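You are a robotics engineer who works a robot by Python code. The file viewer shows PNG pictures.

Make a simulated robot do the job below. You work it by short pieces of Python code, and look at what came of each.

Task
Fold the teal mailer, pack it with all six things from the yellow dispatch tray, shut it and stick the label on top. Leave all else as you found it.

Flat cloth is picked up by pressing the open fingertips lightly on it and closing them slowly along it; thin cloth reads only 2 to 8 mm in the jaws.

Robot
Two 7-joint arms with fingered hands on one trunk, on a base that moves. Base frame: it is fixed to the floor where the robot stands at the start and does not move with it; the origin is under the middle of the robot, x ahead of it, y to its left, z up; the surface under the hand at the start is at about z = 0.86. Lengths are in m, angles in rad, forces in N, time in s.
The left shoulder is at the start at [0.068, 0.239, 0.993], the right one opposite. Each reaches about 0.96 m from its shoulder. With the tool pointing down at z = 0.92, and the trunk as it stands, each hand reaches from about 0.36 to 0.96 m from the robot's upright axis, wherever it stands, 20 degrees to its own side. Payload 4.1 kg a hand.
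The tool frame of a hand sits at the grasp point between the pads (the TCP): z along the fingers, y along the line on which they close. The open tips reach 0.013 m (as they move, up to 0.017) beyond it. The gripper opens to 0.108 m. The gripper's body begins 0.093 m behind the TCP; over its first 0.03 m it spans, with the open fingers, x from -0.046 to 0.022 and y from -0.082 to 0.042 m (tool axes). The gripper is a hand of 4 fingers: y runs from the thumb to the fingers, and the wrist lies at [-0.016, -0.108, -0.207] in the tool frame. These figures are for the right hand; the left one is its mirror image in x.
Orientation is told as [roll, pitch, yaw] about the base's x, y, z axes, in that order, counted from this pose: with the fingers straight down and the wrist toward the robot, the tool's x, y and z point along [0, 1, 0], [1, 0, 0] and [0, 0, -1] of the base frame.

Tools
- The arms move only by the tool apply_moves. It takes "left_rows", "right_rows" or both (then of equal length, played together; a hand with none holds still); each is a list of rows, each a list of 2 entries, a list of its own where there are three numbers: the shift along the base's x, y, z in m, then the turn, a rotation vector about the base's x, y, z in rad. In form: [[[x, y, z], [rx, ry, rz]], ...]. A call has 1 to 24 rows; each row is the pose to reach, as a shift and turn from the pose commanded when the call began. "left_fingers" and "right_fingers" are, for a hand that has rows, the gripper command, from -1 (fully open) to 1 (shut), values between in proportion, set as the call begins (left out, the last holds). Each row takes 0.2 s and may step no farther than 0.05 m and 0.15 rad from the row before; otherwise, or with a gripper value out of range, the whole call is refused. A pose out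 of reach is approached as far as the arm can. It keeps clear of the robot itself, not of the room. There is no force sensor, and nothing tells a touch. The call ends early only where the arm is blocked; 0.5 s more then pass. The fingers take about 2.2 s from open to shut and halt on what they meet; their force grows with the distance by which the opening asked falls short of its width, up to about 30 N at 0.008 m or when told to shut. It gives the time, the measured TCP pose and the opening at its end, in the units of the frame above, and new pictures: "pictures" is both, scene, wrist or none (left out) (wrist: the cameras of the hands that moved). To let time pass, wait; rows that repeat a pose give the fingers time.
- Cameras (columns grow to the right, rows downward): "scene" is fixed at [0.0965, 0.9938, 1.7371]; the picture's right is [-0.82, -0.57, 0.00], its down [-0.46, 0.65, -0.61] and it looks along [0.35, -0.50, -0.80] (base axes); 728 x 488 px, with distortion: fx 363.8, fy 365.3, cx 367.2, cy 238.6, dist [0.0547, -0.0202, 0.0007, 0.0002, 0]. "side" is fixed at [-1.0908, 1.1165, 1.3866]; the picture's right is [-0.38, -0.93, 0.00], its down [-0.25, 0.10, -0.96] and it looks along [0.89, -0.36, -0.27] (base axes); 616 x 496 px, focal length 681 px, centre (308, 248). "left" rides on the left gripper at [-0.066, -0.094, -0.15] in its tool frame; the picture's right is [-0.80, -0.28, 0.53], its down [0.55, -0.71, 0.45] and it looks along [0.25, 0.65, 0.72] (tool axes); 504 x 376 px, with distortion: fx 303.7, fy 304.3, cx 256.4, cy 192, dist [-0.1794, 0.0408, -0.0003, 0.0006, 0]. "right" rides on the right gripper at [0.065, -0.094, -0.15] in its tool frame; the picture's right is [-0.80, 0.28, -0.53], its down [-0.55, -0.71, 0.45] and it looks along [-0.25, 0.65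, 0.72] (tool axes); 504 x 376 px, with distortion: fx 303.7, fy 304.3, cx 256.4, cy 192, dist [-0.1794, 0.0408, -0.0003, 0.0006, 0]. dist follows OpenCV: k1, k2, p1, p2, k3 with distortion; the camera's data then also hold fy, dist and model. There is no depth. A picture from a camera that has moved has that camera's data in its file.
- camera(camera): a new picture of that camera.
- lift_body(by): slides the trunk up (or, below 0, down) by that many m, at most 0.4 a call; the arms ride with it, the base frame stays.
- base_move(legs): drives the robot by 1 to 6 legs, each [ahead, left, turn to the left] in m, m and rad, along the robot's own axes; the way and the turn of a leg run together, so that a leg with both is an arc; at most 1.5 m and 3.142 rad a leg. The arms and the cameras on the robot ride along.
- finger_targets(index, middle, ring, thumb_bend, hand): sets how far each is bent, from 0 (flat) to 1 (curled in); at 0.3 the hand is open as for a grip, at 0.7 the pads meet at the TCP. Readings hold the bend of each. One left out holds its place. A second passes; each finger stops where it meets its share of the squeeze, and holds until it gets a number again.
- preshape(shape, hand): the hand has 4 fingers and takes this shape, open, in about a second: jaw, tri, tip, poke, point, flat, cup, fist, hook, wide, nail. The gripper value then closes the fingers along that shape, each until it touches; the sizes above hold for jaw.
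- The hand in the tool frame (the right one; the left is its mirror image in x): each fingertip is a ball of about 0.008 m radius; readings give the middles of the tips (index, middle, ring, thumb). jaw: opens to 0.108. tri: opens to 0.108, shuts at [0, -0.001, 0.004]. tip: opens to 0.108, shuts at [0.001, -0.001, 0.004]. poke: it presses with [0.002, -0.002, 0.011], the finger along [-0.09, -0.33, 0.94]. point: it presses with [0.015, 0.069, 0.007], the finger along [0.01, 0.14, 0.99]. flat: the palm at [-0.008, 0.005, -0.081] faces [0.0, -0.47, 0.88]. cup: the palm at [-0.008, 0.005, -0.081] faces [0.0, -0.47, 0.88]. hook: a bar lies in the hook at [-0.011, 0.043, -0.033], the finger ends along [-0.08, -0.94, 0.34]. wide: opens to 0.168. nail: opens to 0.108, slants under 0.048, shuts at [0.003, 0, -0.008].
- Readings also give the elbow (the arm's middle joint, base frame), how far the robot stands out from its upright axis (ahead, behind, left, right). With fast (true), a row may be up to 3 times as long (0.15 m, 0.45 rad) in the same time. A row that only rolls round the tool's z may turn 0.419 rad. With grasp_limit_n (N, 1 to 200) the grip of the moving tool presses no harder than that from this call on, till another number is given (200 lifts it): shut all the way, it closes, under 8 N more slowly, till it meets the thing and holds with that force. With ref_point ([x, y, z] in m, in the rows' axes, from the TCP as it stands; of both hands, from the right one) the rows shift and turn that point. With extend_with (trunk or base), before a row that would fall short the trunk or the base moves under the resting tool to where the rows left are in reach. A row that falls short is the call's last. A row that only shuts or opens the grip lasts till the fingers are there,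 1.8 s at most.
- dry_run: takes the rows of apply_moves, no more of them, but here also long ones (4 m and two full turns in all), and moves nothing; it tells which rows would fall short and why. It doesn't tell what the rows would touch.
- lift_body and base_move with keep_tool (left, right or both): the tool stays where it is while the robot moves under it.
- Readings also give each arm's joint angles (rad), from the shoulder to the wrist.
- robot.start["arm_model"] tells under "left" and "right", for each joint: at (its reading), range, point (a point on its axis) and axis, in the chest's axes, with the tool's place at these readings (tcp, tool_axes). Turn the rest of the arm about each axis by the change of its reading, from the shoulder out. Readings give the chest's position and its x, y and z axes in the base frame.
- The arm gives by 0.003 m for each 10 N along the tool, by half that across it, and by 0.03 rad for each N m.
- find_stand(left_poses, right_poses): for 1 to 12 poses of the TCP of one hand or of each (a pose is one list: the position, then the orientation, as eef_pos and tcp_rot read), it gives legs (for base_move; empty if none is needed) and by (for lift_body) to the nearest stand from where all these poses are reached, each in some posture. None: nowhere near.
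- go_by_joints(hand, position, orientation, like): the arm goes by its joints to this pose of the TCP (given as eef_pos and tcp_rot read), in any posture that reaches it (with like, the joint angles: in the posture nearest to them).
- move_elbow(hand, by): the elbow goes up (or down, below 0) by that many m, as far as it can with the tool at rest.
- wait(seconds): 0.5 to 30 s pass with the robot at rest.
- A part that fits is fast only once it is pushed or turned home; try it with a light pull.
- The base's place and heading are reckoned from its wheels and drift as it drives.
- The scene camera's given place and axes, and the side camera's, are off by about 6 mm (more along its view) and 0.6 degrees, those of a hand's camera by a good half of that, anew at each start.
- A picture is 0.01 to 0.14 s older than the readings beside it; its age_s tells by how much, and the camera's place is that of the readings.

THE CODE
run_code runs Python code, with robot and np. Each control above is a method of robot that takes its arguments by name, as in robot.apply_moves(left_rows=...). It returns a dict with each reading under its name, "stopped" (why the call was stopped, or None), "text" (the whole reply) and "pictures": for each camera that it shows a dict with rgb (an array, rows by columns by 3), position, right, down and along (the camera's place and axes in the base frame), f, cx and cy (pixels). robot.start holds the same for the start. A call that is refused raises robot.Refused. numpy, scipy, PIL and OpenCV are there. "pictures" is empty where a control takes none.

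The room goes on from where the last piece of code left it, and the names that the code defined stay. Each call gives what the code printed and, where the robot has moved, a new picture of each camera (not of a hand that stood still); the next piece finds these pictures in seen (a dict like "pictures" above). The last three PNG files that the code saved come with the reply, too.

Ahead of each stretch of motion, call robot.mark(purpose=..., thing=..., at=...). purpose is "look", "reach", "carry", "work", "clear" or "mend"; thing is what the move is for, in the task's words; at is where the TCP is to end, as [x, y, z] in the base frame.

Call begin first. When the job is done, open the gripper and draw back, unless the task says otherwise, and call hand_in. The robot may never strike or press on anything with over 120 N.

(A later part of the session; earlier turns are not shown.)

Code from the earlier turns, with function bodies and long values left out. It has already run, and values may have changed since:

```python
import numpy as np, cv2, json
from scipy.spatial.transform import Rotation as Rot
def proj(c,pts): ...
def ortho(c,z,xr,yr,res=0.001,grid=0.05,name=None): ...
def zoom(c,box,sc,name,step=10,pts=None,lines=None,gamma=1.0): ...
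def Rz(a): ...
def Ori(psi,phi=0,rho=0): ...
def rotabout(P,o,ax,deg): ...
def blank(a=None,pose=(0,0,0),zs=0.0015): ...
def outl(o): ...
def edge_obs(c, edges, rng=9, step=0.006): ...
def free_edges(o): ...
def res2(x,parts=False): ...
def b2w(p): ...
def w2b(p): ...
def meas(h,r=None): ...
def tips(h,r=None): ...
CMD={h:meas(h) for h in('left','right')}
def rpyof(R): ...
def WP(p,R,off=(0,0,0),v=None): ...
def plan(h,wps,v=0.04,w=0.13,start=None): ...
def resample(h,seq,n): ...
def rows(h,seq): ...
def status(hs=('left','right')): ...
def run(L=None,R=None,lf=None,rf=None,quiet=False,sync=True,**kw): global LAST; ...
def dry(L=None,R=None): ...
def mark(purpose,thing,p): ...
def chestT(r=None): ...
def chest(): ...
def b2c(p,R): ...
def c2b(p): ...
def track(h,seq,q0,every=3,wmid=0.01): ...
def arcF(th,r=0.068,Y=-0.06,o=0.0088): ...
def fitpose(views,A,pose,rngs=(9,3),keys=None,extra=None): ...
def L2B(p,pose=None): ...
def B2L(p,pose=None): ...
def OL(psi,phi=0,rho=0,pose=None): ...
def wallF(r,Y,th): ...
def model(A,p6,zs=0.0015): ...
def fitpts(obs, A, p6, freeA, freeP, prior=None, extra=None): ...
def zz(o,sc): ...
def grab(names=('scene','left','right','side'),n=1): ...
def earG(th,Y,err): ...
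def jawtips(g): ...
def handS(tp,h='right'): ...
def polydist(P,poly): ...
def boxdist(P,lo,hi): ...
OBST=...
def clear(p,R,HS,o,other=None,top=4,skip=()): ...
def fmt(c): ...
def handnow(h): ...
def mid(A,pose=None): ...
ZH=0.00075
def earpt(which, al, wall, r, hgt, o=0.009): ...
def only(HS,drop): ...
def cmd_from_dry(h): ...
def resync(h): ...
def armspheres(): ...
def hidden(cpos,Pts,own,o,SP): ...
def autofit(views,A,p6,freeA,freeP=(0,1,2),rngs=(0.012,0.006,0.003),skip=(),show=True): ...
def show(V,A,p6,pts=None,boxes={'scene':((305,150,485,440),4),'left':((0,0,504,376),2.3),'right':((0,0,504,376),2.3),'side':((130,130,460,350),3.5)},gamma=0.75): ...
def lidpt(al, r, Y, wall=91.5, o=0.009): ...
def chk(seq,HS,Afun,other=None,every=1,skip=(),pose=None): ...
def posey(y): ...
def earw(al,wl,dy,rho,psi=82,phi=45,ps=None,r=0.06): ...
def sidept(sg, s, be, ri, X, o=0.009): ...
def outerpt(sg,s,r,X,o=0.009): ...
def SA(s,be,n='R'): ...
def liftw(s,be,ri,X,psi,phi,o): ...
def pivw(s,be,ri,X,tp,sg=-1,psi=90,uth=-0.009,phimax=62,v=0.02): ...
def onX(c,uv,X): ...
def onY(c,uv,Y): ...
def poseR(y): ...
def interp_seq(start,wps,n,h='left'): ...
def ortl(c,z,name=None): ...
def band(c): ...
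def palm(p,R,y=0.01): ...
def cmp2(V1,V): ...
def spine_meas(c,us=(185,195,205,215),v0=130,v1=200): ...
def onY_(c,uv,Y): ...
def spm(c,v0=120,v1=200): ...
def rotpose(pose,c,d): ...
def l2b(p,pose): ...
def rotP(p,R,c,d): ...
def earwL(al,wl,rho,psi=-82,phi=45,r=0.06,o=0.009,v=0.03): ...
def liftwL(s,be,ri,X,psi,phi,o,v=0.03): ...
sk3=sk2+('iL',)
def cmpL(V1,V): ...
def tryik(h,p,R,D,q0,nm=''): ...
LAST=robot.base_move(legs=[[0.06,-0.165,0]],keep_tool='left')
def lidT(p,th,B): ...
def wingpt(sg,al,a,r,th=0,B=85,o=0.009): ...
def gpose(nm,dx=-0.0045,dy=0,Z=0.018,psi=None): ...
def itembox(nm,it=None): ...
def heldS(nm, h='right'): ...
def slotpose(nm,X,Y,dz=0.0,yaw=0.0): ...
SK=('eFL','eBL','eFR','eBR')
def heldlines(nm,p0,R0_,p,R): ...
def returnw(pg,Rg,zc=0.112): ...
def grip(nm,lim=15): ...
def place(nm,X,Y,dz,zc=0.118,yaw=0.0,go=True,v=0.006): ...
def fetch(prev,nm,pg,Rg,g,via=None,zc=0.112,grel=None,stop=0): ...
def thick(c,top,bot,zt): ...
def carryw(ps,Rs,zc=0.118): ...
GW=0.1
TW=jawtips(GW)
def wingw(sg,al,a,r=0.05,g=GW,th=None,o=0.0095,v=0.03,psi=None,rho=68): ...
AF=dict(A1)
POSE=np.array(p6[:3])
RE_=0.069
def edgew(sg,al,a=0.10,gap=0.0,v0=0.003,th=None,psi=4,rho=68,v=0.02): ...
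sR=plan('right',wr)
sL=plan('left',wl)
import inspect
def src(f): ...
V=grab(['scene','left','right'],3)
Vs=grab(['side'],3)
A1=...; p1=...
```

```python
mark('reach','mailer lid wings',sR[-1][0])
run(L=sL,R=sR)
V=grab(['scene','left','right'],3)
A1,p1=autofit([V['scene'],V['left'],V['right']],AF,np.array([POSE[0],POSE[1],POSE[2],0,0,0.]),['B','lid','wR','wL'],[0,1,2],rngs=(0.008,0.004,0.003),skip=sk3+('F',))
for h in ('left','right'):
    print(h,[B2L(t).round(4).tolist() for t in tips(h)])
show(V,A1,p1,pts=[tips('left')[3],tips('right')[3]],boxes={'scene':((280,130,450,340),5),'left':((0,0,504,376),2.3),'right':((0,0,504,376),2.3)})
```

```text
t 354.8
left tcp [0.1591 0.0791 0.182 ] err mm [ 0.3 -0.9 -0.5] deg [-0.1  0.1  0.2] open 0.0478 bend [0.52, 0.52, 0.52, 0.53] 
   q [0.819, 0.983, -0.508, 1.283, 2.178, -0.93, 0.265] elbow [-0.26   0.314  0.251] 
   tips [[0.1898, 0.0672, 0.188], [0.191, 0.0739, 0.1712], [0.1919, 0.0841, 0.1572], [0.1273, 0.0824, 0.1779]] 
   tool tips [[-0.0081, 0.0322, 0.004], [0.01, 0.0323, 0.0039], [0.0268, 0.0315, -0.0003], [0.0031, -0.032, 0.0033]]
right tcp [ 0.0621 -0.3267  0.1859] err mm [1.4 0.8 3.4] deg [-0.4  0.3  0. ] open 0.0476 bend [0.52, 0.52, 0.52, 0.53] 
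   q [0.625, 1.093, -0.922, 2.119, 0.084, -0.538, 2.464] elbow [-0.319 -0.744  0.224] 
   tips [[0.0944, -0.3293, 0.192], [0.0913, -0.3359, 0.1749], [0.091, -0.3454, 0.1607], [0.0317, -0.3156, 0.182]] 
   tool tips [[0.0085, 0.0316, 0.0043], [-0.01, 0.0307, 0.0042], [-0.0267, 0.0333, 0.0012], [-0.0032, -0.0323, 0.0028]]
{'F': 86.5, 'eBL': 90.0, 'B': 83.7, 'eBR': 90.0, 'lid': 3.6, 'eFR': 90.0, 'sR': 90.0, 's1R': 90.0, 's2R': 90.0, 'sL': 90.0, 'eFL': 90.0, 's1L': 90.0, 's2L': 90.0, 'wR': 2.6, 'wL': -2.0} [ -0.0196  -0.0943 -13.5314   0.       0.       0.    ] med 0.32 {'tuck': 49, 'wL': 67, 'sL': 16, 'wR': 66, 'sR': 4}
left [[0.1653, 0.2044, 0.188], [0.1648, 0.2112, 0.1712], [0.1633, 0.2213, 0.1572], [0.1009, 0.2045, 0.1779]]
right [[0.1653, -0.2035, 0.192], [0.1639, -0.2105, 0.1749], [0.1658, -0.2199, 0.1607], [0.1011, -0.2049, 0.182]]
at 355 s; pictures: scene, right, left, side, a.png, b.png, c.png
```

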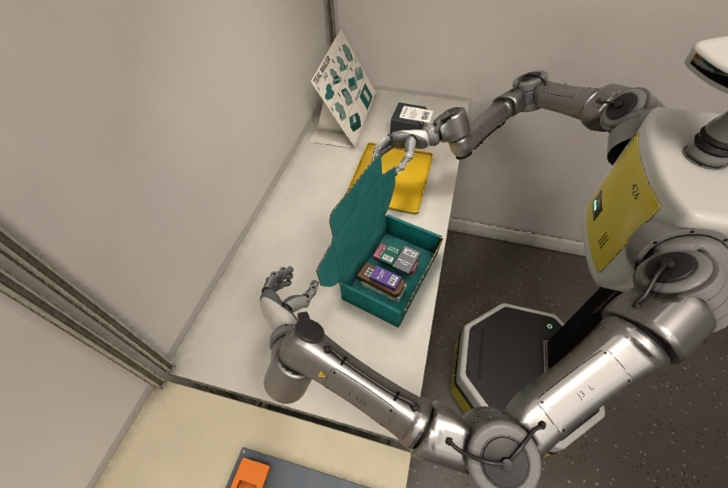

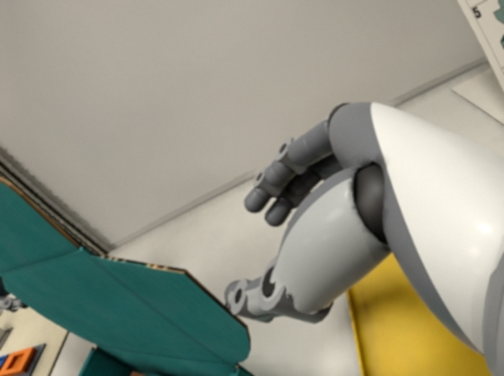

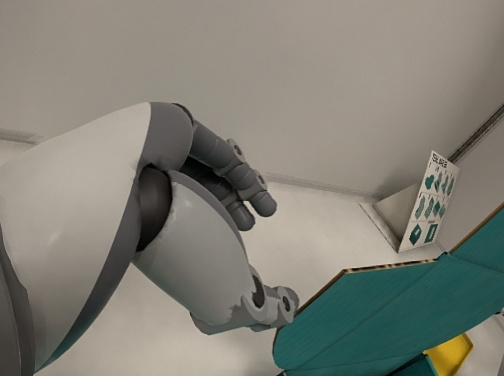

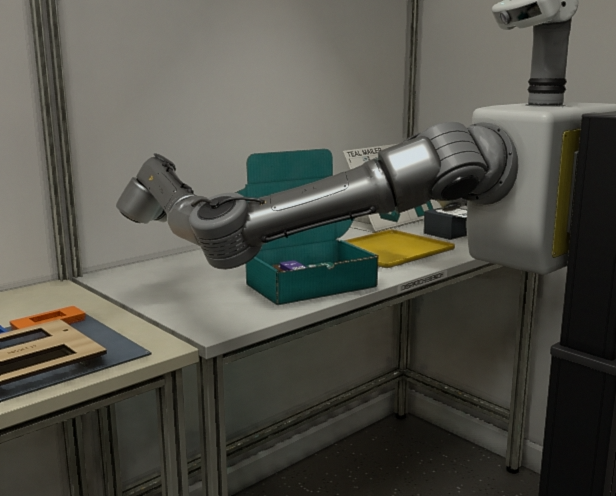

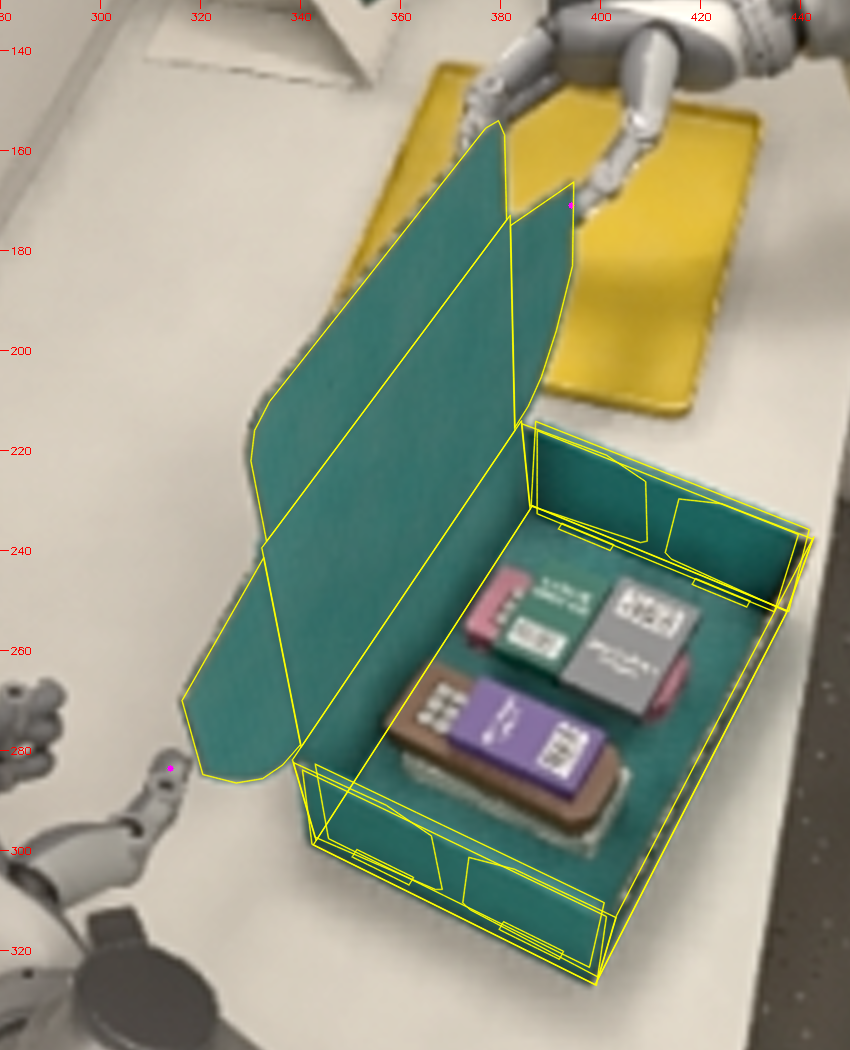

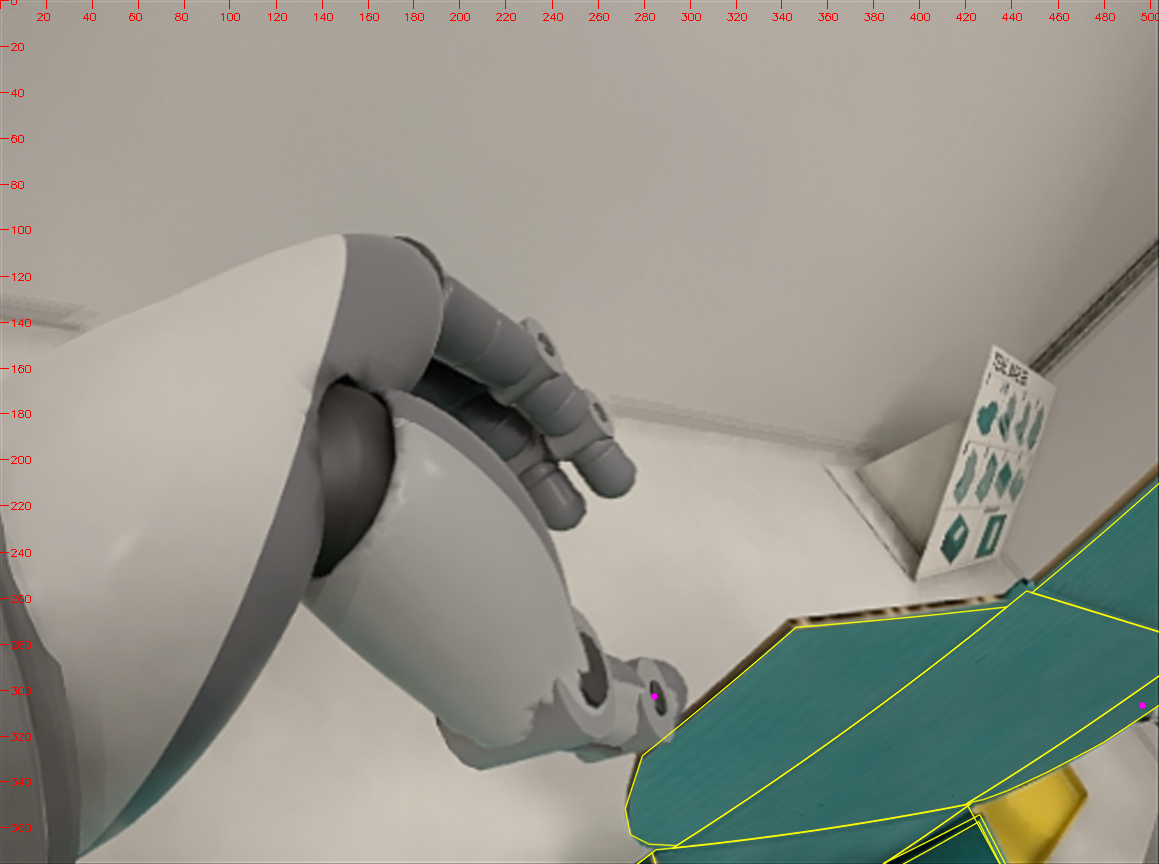

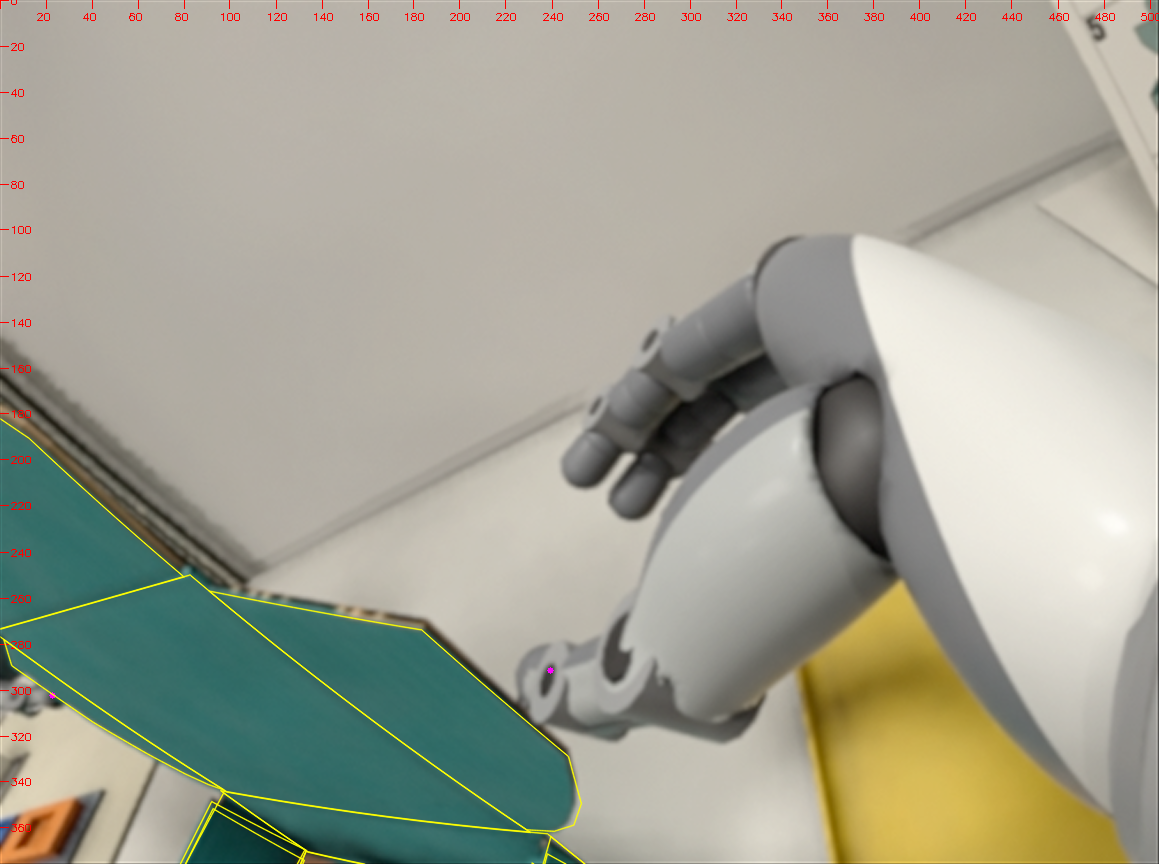

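```python
AF=dict(A1); POSE=np.array(p1[:3])
ew=lambda sg,al,th,gap,v0=0.0035,**k: edgew(sg,al,gap=gap,v0=v0,th=th,**k)
wl=[ew(1,AF['wL'],AF['lid'],0.002,v=0.01),ew(1,AF['wL']+1,AF['lid']+0.5,-0.0012,v=0.006),ew(1,5,11,-0.002,v=0.008)]
wr=[ew(-1,AF['wR'],AF['lid'],0.002,v=0.01),ew(-1,AF['wR']+1,AF['lid']+0.5,-0.0012,v=0.006),ew(-1,9,11,-0.002,v=0.008)]
for w in wl+wr: print(B2L(w[0]).round(4))
sL=plan('left',wl); sR=plan('right',wr); print(len(sL),len(sR))
mark('work','mailer lid wings',sR[-1][0])
run(L=sL,R=sR)
def fitnow(A,free=('B','lid','wR','wL'),rngs=(0.010,0.005,0.003),names=('scene','left','right'),freeP=(0,1,2),skip=()):
    global V,A1,p1
    V=grab(list(names),2)
    A1,p1=autofit(list(V.values()),A,np.array([POSE[0],POSE[1],POSE[2],0,0,0.]),list(free),list(freeP),rngs=rngs,skip=sk3+('F',)+tuple(skip))
    for h in ('left','right'):
        print(h,[B2L(t,p1[:3]).round(4).tolist() for t in tips(h)])
    show(V,A1,p1,pts=[tips('left')[3],tips('right')[3]],boxes={'scene':((280,130,450,340),5),'left':((0,0,504,376),2.3),'right':((0,0,504,376),2.3),'side':((130,100,520,350),3)})
fitnow(dict(AF,lid=11,wL=5,wR=9))
```

```text
[0.1046 0.1997 0.1781]
[0.1025 0.1966 0.1783]
[0.0833 0.1957 0.1781]
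[ 0.099  -0.1998  0.1784]
[ 0.097  -0.1965  0.1785]
[ 0.0786 -0.1952  0.1777]
5 5
t 356.3
left tcp [0.1375 0.0718 0.1818] err mm [-1.3 -0.9 -0.5] deg [ 0.3 -0.  -0.1] open 0.0491 bend [0.52, 0.52, 0.52, 0.53] 
   q [0.766, 1.026, -0.508, 1.407, 2.171, -0.871, 0.312] elbow [-0.281  0.332  0.247] 
   tips [[0.1681, 0.0597, 0.1878], [0.1694, 0.0666, 0.1711], [0.1703, 0.0768, 0.1571], [0.1046, 0.076, 0.1768]] 
   tool tips [[-0.0081, 0.0322, 0.004], [0.01, 0.0323, 0.0039], [0.0268, 0.0315, -0.0003], [0.0041, -0.0332, 0.0031]]
right tcp [ 0.0407 -0.3138  0.1821] err mm [-0.3 -0.3  0.2] deg [-0.4  0.2  0.2] open 0.0493 bend [0.52, 0.52, 0.52, 0.51] 
   q [0.602, 1.082, -0.927, 2.176, 0.042, -0.59, 2.482] elbow [-0.324 -0.746  0.219] 
   tips [[0.073, -0.3163, 0.1883], [0.07, -0.3228, 0.1712], [0.0698, -0.3323, 0.1569], [0.0094, -0.3021, 0.1786]] 
   tool tips [[0.0085, 0.0316, 0.0043], [-0.01, 0.0307, 0.0042], [-0.0267, 0.0333, 0.0012], [-0.0026, -0.0334, 0.003]]
{'F': 86.5, 'eBL': 90.0, 'B': 80.9, 'eBR': 90.0, 'lid': 18.8, 'eFR': 90.0, 'sR': 90.0, 's1R': 90.0, 's2R': 90.0, 'sL': 90.0, 'eFL': 90.0, 's1L': 90.0, 's2L': 90.0, 'wR': 11.0, 'wL': 3.9} [ -0.0187  -0.0932 -13.2913   0.       0.       0.    ] med 0.43 {'tuck': 8, 'wL': 13, 'sL': 18, 'wR': 12, 'sR': 14}
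left [[0.1466, 0.1917, 0.1878], [0.1463, 0.1987, 0.1711], [0.1448, 0.2088, 0.1571], [0.081, 0.193, 0.1768]]
right [[0.1406, -0.1961, 0.1883], [0.1391, -0.2031, 0.1712], [0.1411, -0.2124, 0.1569], [0.0753, -0.1969, 0.1786]]
at 356 s; pictures: scene, right, left, side, a.png, b.png, c.png
```

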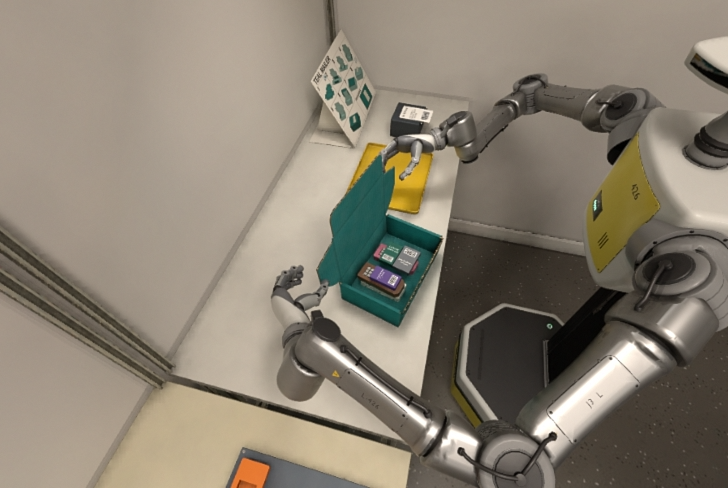

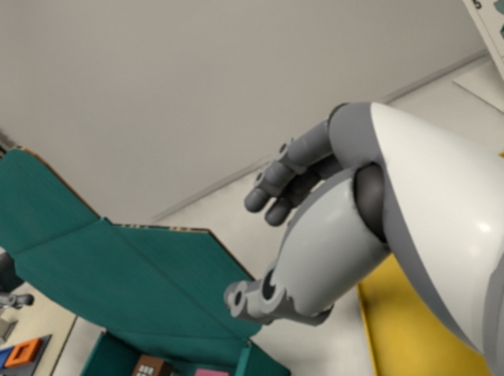

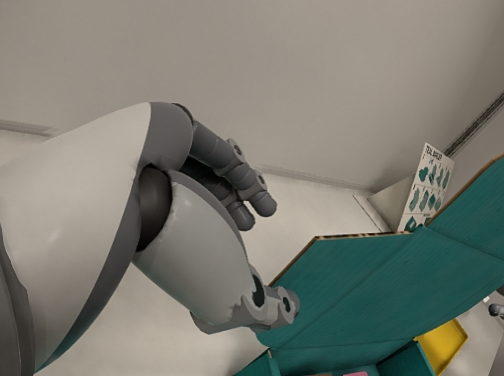

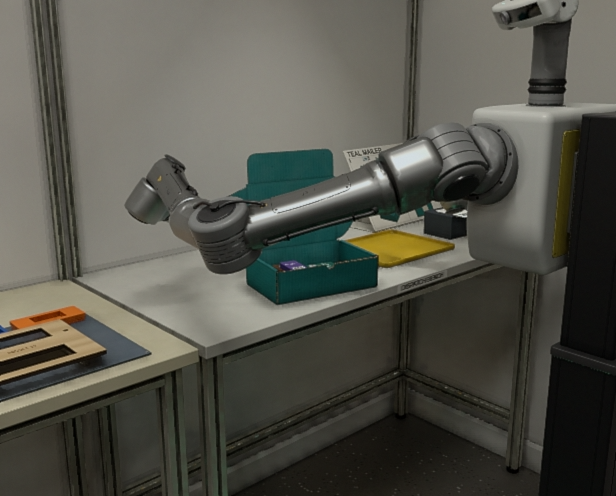

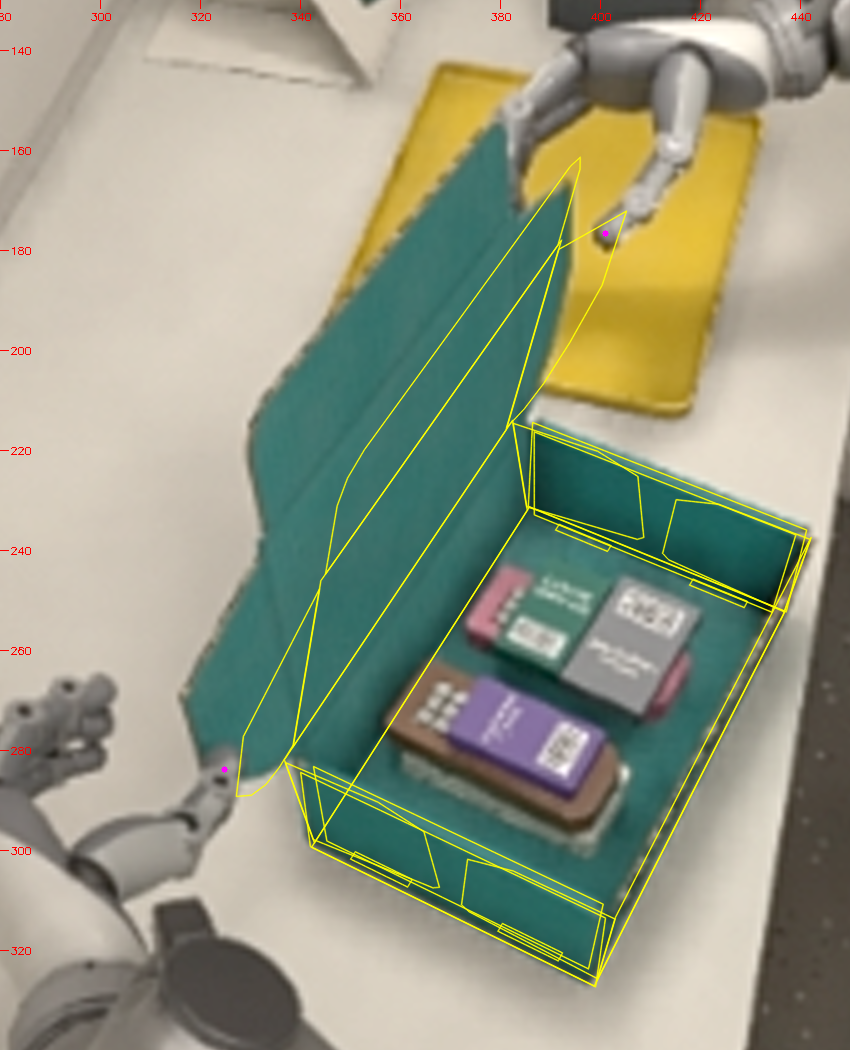

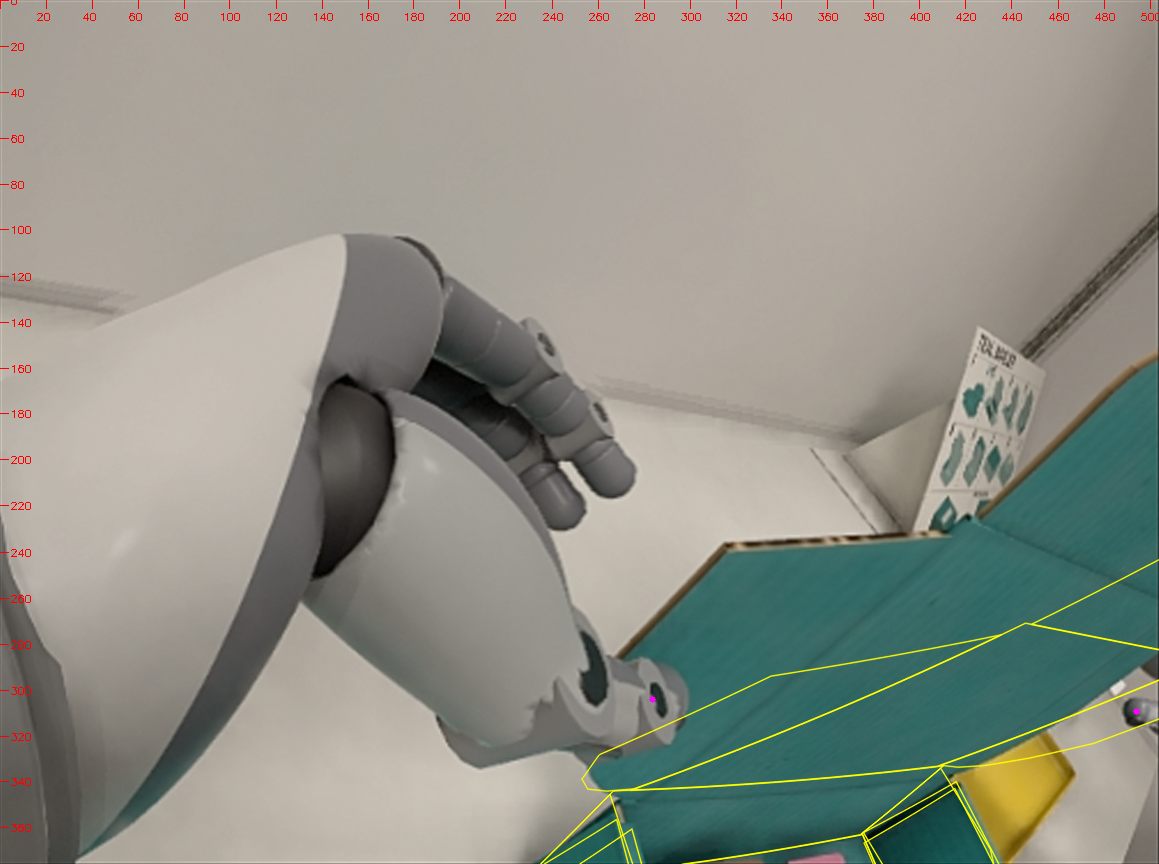

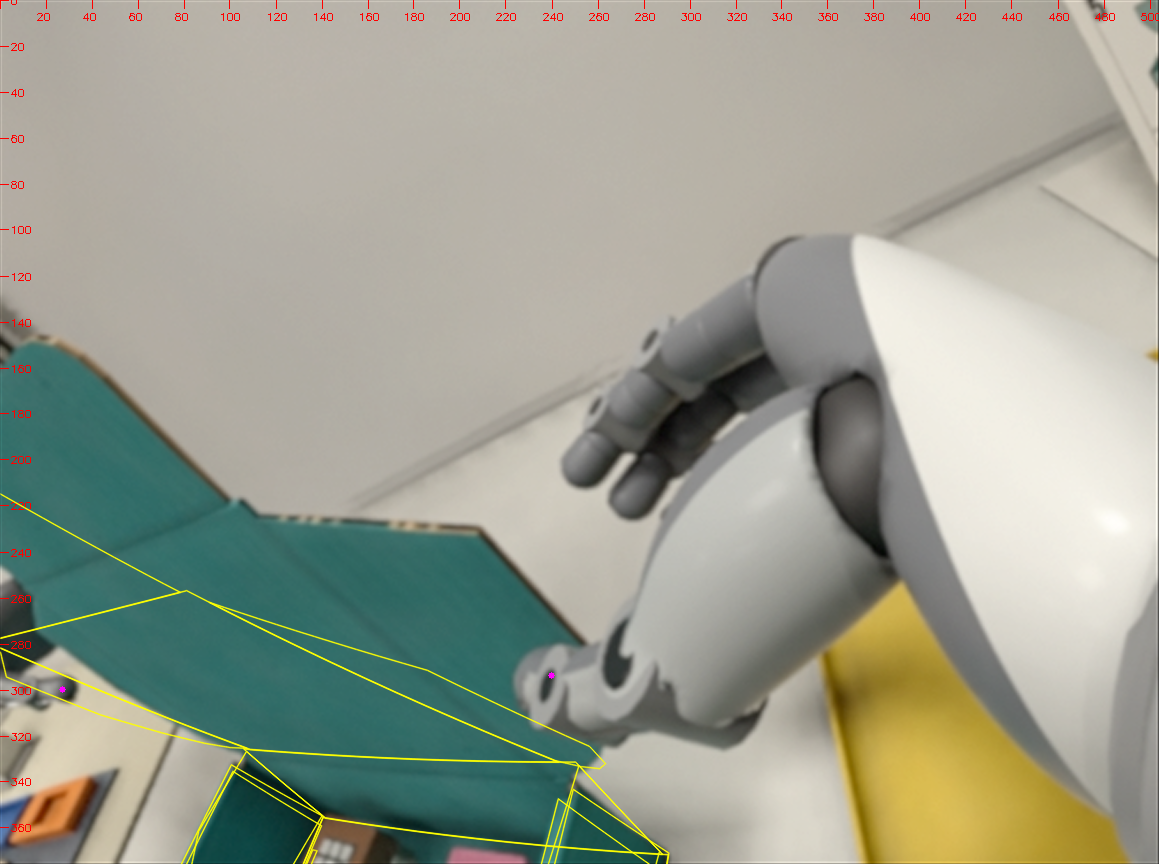

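```python
fitnow(dict(AF),rngs=(0.006,0.004,0.003))
print(AF,POSE)
```

```text
{'F': 86.5, 'eBL': 90.0, 'B': 84.6, 'eBR': 90.0, 'lid': 3.1, 'eFR': 90.0, 'sR': 90.0, 's1R': 90.0, 's2R': 90.0, 'sL': 90.0, 'eFL': 90.0, 's1L': 90.0, 's2L': 90.0, 'wR': -0.5, 'wL': -1.1} [ -0.0183  -0.0933 -13.9486   0.       0.       0.    ] med 0.25 {'tuck': 56, 'wL': 56, 'sL': 18, 'wR': 57, 'sR': 13}
left [[0.144, 0.1935, 0.1878], [0.1436, 0.2004, 0.1711], [0.142, 0.2106, 0.1571], [0.0784, 0.194, 0.1768]]
right [[0.1424, -0.1944, 0.1883], [0.141, -0.2014, 0.1712], [0.1431, -0.2107, 0.1569], [0.0772, -0.1959, 0.1786]]
{'F': 86.5, 'eBL': 90, 'B': np.float64(83.71640736492371), 'eBR': 90, 'lid': np.float64(3.6442086739477992), 'eFR': 90, 'sR': 90, 's1R': 90, 's2R': 90, 'sL': 90, 'eFL': 90, 's1L': 90, 's2L': 90, 'wR': np.float64(2.605573636498111), 'wL': np.float64(-1.9875247198932677)} [ -0.0196  -0.0943 -13.5314]
at 356 s; pictures: a.png, b.png, c.png
```

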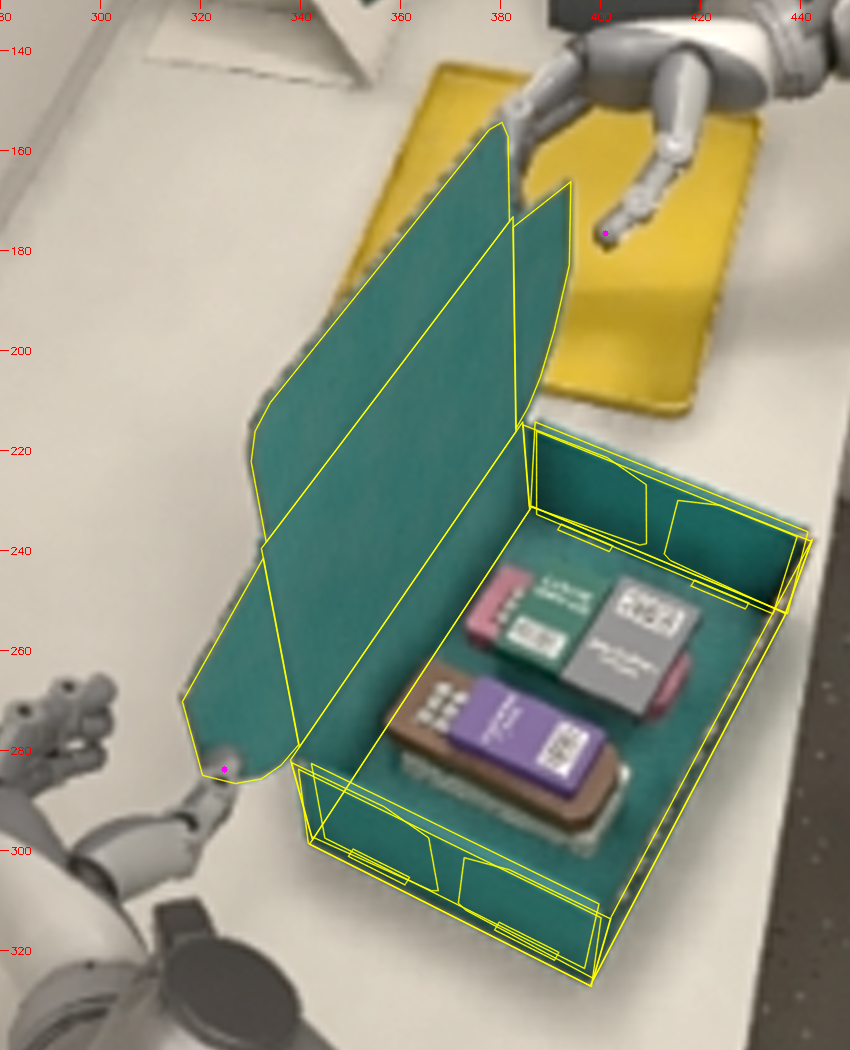

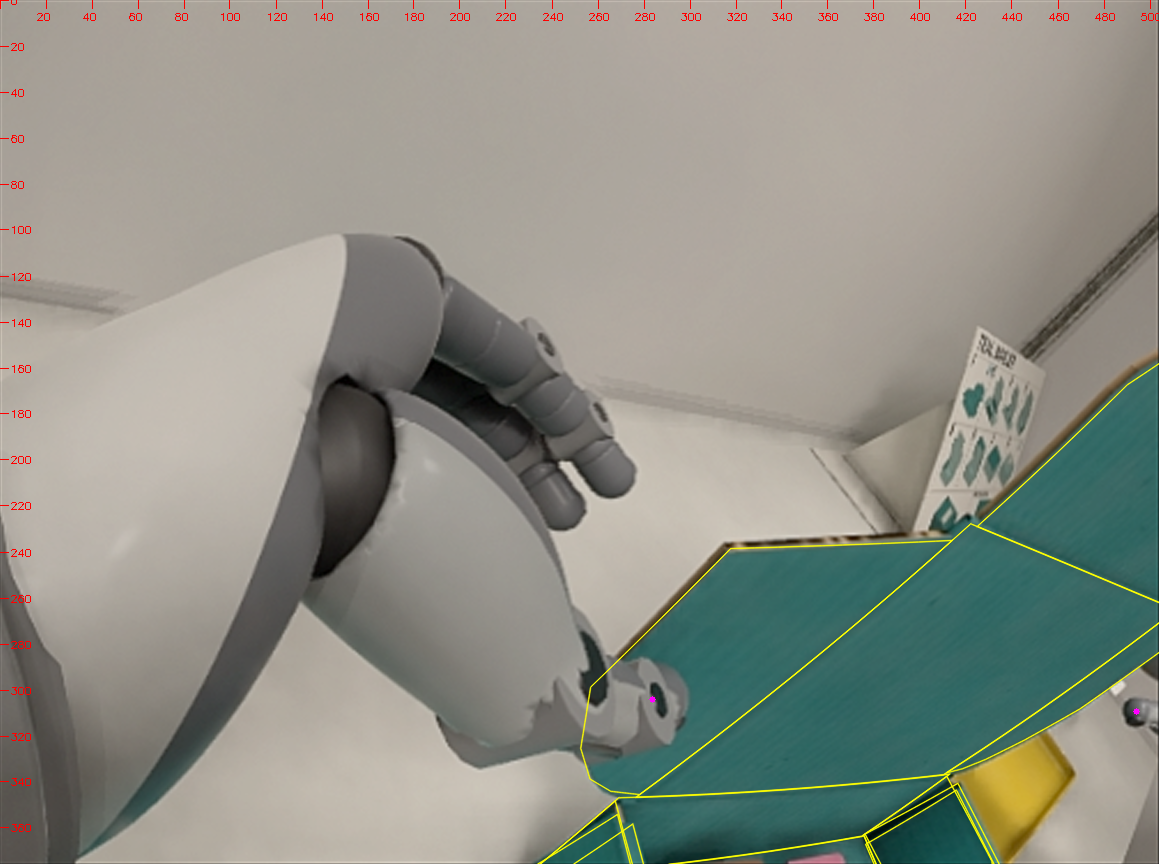

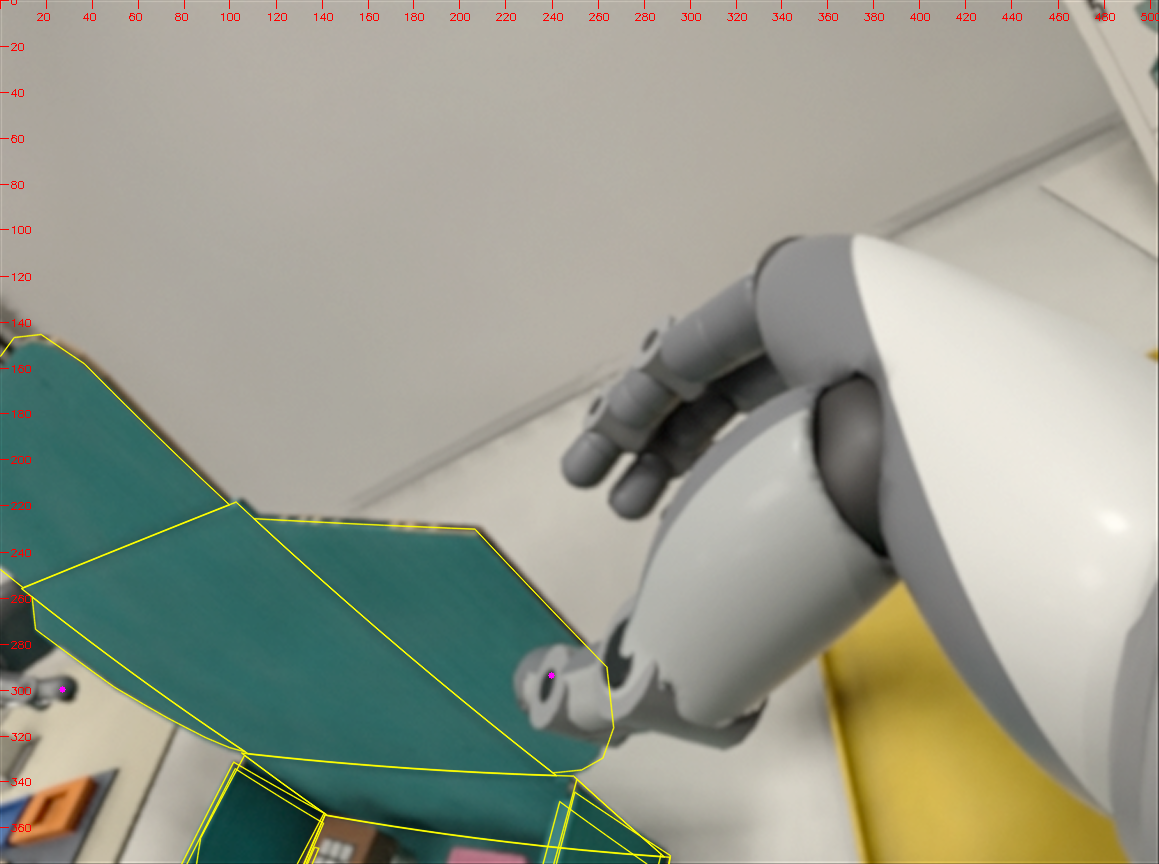

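```python
AF=dict(A1); POSE=np.array(p1[:3])
def pinchw(sg,al,psi=None,r=0.052,a=0.10,th=None,v=0.03,t=0.0):
    th=AF['lid'] if th is None else th; psi=al if psi is None else psi
    ax=lidT([1,0,0],th,AF['B'])-lidT([0,0,0],th,AF['B']); ax=Rz(np.radians(POSE[2]))@ax
    R=Rot.from_rotvec(ax*np.radians(sg*psi)).as_matrix()@OL(0,0,-sg*68)
    return WP(L2B(wingpt(sg,al,a,r,th,AF['B'],0.0013+t)),R,(0,0,0.003),v=v)
S={}
for sg,h in((1,'left'),(-1,'right')):
    s0=plan(h,[pinchw(sg,-0.5,0,v=0.01)])
    s1=plan(h,[pinchw(sg,al,ps) for al,ps in((8,8),(16,16),(24,24),(32,31),(40,37),(48,43),(56,49),(64,54))],w=0.145,start=s0[-1])
    S[h]=(s0,s1); print(h,len(s0),len(s1))
    track(h,s0+s1,LAST[h+'_joint angles'],every=2)
dry(L=S['left'][0]+S['left'][1],R=S['right'][0]+S['right'][1])
for sg,h in((1,'left'),(-1,'right')):
    HS=handS(jawtips(1),h)
    for (p,R),al in zip(S[h][1],(8,16,24,32,40,48,56,64)):
        print(h,al,fmt(clear(p,R,HS,mid(dict(AF,wL=al,wR=al)),top=5,skip=SK)),'wrist',B2L(p+R@[sg*0.016,-0.108,-0.207]).round(3))
```

```text
left 3 8
0 e0.000 [ 0.75  1.01 -0.48  1.4   2.16 -0.91  0.3 ] mg 0.70 elb [-0.28  0.33  0.24] wr [0.06 0.28 0.24]
2 e0.000 [ 0.73  0.98 -0.44  1.43  2.14 -0.95  0.31] mg 0.72 elb [-0.28  0.32  0.23] wr [0.06 0.27 0.24]
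4 e0.000 [ 0.61  1.17 -0.58  1.8   1.84 -0.47  0.76] mg 0.71 elb [-0.33  0.37  0.26] wr [-0.01  0.25  0.24]
6 e0.000 [ 0.41  1.11 -0.51  2.02  0.8  -0.44  1.7 ] mg 0.50 elb [-0.37  0.37  0.21] wr [-0.07  0.21  0.25]
8 e0.000 [ 0.28  0.89 -0.36  2.14  0.42 -0.75  1.89] mg 0.37 elb [-0.39  0.32  0.13] wr [-0.12  0.17  0.25]
10 e0.000 [ 0.26  0.7  -0.35  2.22  0.13 -1.01  1.98] mg 0.29 elb [-0.39  0.28  0.08] wr [-0.15  0.12  0.25]
right 3 8
0 e0.000 [ 0.6   1.04 -0.92  2.16  0.07 -0.59  2.44] mg 0.35 elb [-0.32 -0.74  0.21] wr [-0.12 -0.46  0.24]
2 e0.000 [ 0.6   1.   -0.9   2.17  0.12 -0.59  2.35] mg 0.35 elb [-0.32 -0.73  0.19] wr [-0.12 -0.45  0.24]
4 e0.000 [ 0.5   0.8  -0.85  2.29 -0.1  -1.06  2.39] mg 0.22 elb [-0.32 -0.68  0.13] wr [-0.17 -0.4   0.24]
6 e0.000 [ 0.48  0.55 -0.87  2.31 -0.33 -1.45  2.37] mg 0.21 elb [-0.31 -0.6   0.07] wr [-0.21 -0.34  0.25]
8 e0.000 [ 0.48  0.33 -0.9   2.24 -0.56 -1.68  2.31] mg 0.27 elb [-0.31 -0.52  0.04] wr [-0.23 -0.28  0.25]
10 e0.000 [ 0.47  0.14 -0.9   2.11 -0.78 -1.81  2.27] mg 0.20 elb [-0.32 -0.45  0.02] wr [-0.23 -0.22  0.25]
every row is in reach
left fingertips at the last pose, as now bent (base frame): [[0.41, 0.689, 1.048], [0.404, 0.693, 1.032], [0.395, 0.698, 1.018], [0.373, 0.636, 1.037]]
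right fingertips at the last pose, as now bent (base frame): [[0.446, 0.355, 1.048], [0.44, 0.351, 1.031], [0.434, 0.342, 1.017], [0.398, 0.399, 1.037]]
left 8 wL/thT:-1 lid/idxT:40 tuck/idxT:67 sL/ringT:85 B/ringT:86 wrist [-0.045  0.356  0.244]
left 16 wL/thT:-1 lid/idxT:40 tuck/idxT:67 sL/ringT:84 B/ringT:86 wrist [-0.076  0.334  0.245]
left 24 wL/thT:-1 lid/idxT:40 tuck/idxT:67 sL/ringT:83 B/ringT:86 wrist [-0.104  0.307  0.246]
left 32 wL/thT:-1 lid/idxT:40 tuck/idxT:67 sL/ringT:82 iL/ringT:85 wrist [-0.126  0.281  0.247]
left 40 wL/thT:-1 lid/idxT:39 tuck/idxT:67 sL/ringT:80 iL/ringT:83 wrist [-0.143  0.255  0.248]
left 48 wL/thT:-1 lid/idxT:39 tuck/idxT:66 sL/ringT:78 iL/ringT:81 wrist [-0.157  0.228  0.248]
left 56 wL/thT:-1 lid/idxT:39 tuck/idxT:66 sL/ringT:75 iL/ringT:78 wrist [-0.168  0.199  0.249]
left 64 wL/thT:-1 lid/idxT:38 tuck/idxT:65 sL/ringT:73 iL/ringT:75 wrist [-0.175  0.174  0.249]
right 8 wR/thT:-1 lid/idxT:40 tuck/idxT:67 sR/ringT:85 B/ringT:86 wrist [-0.045 -0.356  0.244]
right 16 wR/thT:-1 lid/idxT:40 tuck/idxT:67 sR/ringT:84 B/ringT:86 wrist [-0.076 -0.334  0.245]
right 24 wR/thT:-1 lid/idxT:40 tuck/idxT:67 sR/ringT:83 B/ringT:86 wrist [-0.104 -0.307  0.246]
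right 32 wR/thT:-1 lid/idxT:40 tuck/idxT:67 sR/ringT:82 iR/ringT:85 wrist [-0.126 -0.281  0.247]
right 40 wR/thT:-1 lid/idxT:39 tuck/idxT:67 sR/ringT:80 iR/ringT:83 wrist [-0.143 -0.255  0.248]
right 48 wR/thT:-1 lid/idxT:39 tuck/idxT:66 sR/ringT:78 iR/ringT:81 wrist [-0.157 -0.228  0.248]
right 56 wR/thT:-1 lid/idxT:39 tuck/idxT:66 sR/ringT:75 iR/ringT:78 wrist [-0.168 -0.199  0.249]
right 64 wR/thT:-1 lid/idxT:38 tuck/idxT:65 sR/ringT:73 iR/ringT:75 wrist [-0.175 -0.174  0.249]
at 356 s; pictures: scene, side
```

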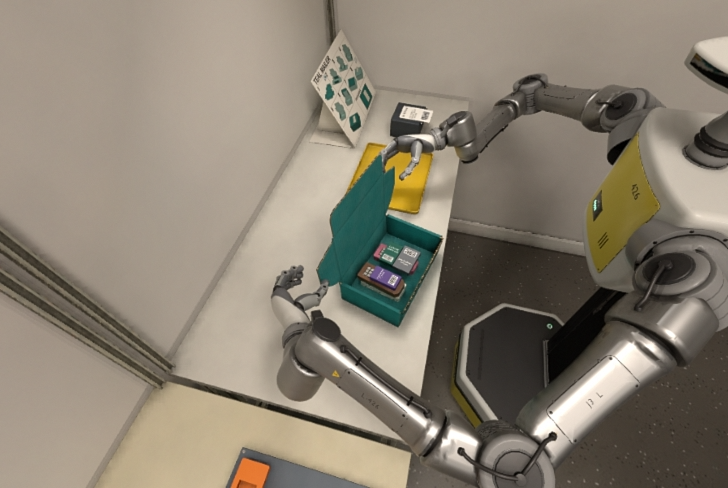

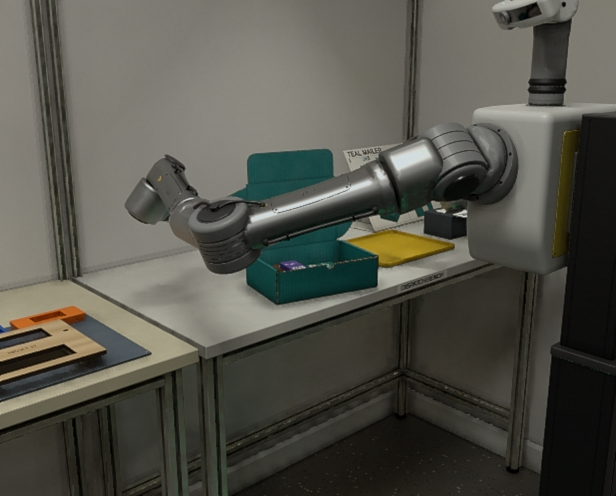

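```python
mark('reach','mailer lid wings',S['right'][0][-1][0])
run(L=S['left'][0]+[S['left'][0][-1]]*3,R=S['right'][0]+[S['right'][0][-1]]*3,lf=1,rf=1,grasp_limit_n=20)
fitnow(dict(AF),rngs=(0.006,0.004,0.003))
```

```text
t 358.0
left tcp [0.1179 0.0535 0.1802] err mm [-0.7 -0.3  0.5] deg [0.1 0.2 0.2] open 0.0082 bend [0.67, 0.69, 0.69, 0.66] 
   q [0.761, 1.03, -0.52, 1.447, 2.204, -0.899, 0.291] elbow [-0.285  0.333  0.247] 
   tips [[0.1278, 0.0433, 0.1862], [0.1269, 0.0515, 0.1691], [0.1284, 0.0606, 0.1544], [0.1054, 0.0533, 0.1795]] 
   tool tips [[-0.0084, 0.012, 0.0047], [0.0103, 0.0092, 0.004], [0.0274, 0.0086, 0.001], [-0.0005, -0.0121, 0.0032]]
right tcp [ 0.0331 -0.2886  0.1795] err mm [-0.8 -1.2 -0.2] deg [-0.1  0.   0. ] open 0.0029 bend [0.69, 0.69, 0.71, 0.67] 
   q [0.637, 1.052, -0.97, 2.171, 0.04, -0.567, 2.47] elbow [-0.312 -0.732  0.213] 
   tips [[0.0413, -0.2825, 0.186], [0.0421, -0.2906, 0.1688], [0.0357, -0.3, 0.1535], [0.0222, -0.2829, 0.1776]] 
   tool tips [[0.009, 0.0065, 0.0049], [-0.0098, 0.0092, 0.0042], [-0.028, 0.0053, 0.0001], [-0.0007, -0.0119, 0.0034]]
{'F': 86.5, 'eBL': 90.0, 'B': 84.5, 'eBR': 90.0, 'lid': 3.2, 'eFR': 90.0, 'sR': 90.0, 's1R': 90.0, 's2R': 90.0, 'sL': 90.0, 'eFL': 90.0, 's1L': 90.0, 's2L': 90.0, 'wR': 2.2, 'wL': 0.6} [ -0.0176  -0.0947 -13.9843   0.       0.       0.    ] med 0.29 {'tuck': 76, 'wL': 52, 'sL': 24, 'wR': 56, 'sR': 13}
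left [[0.1077, 0.1691, 0.1862], [0.1049, 0.1768, 0.1691], [0.1042, 0.186, 0.1544], [0.0836, 0.1734, 0.1795]]
right [[0.1025, -0.1679, 0.186], [0.1053, -0.1757, 0.1688], [0.1014, -0.1863, 0.1535], [0.0841, -0.173, 0.1776]]
at 358 s; pictures: scene, right, left, side, a.png, b.png, c.png
```

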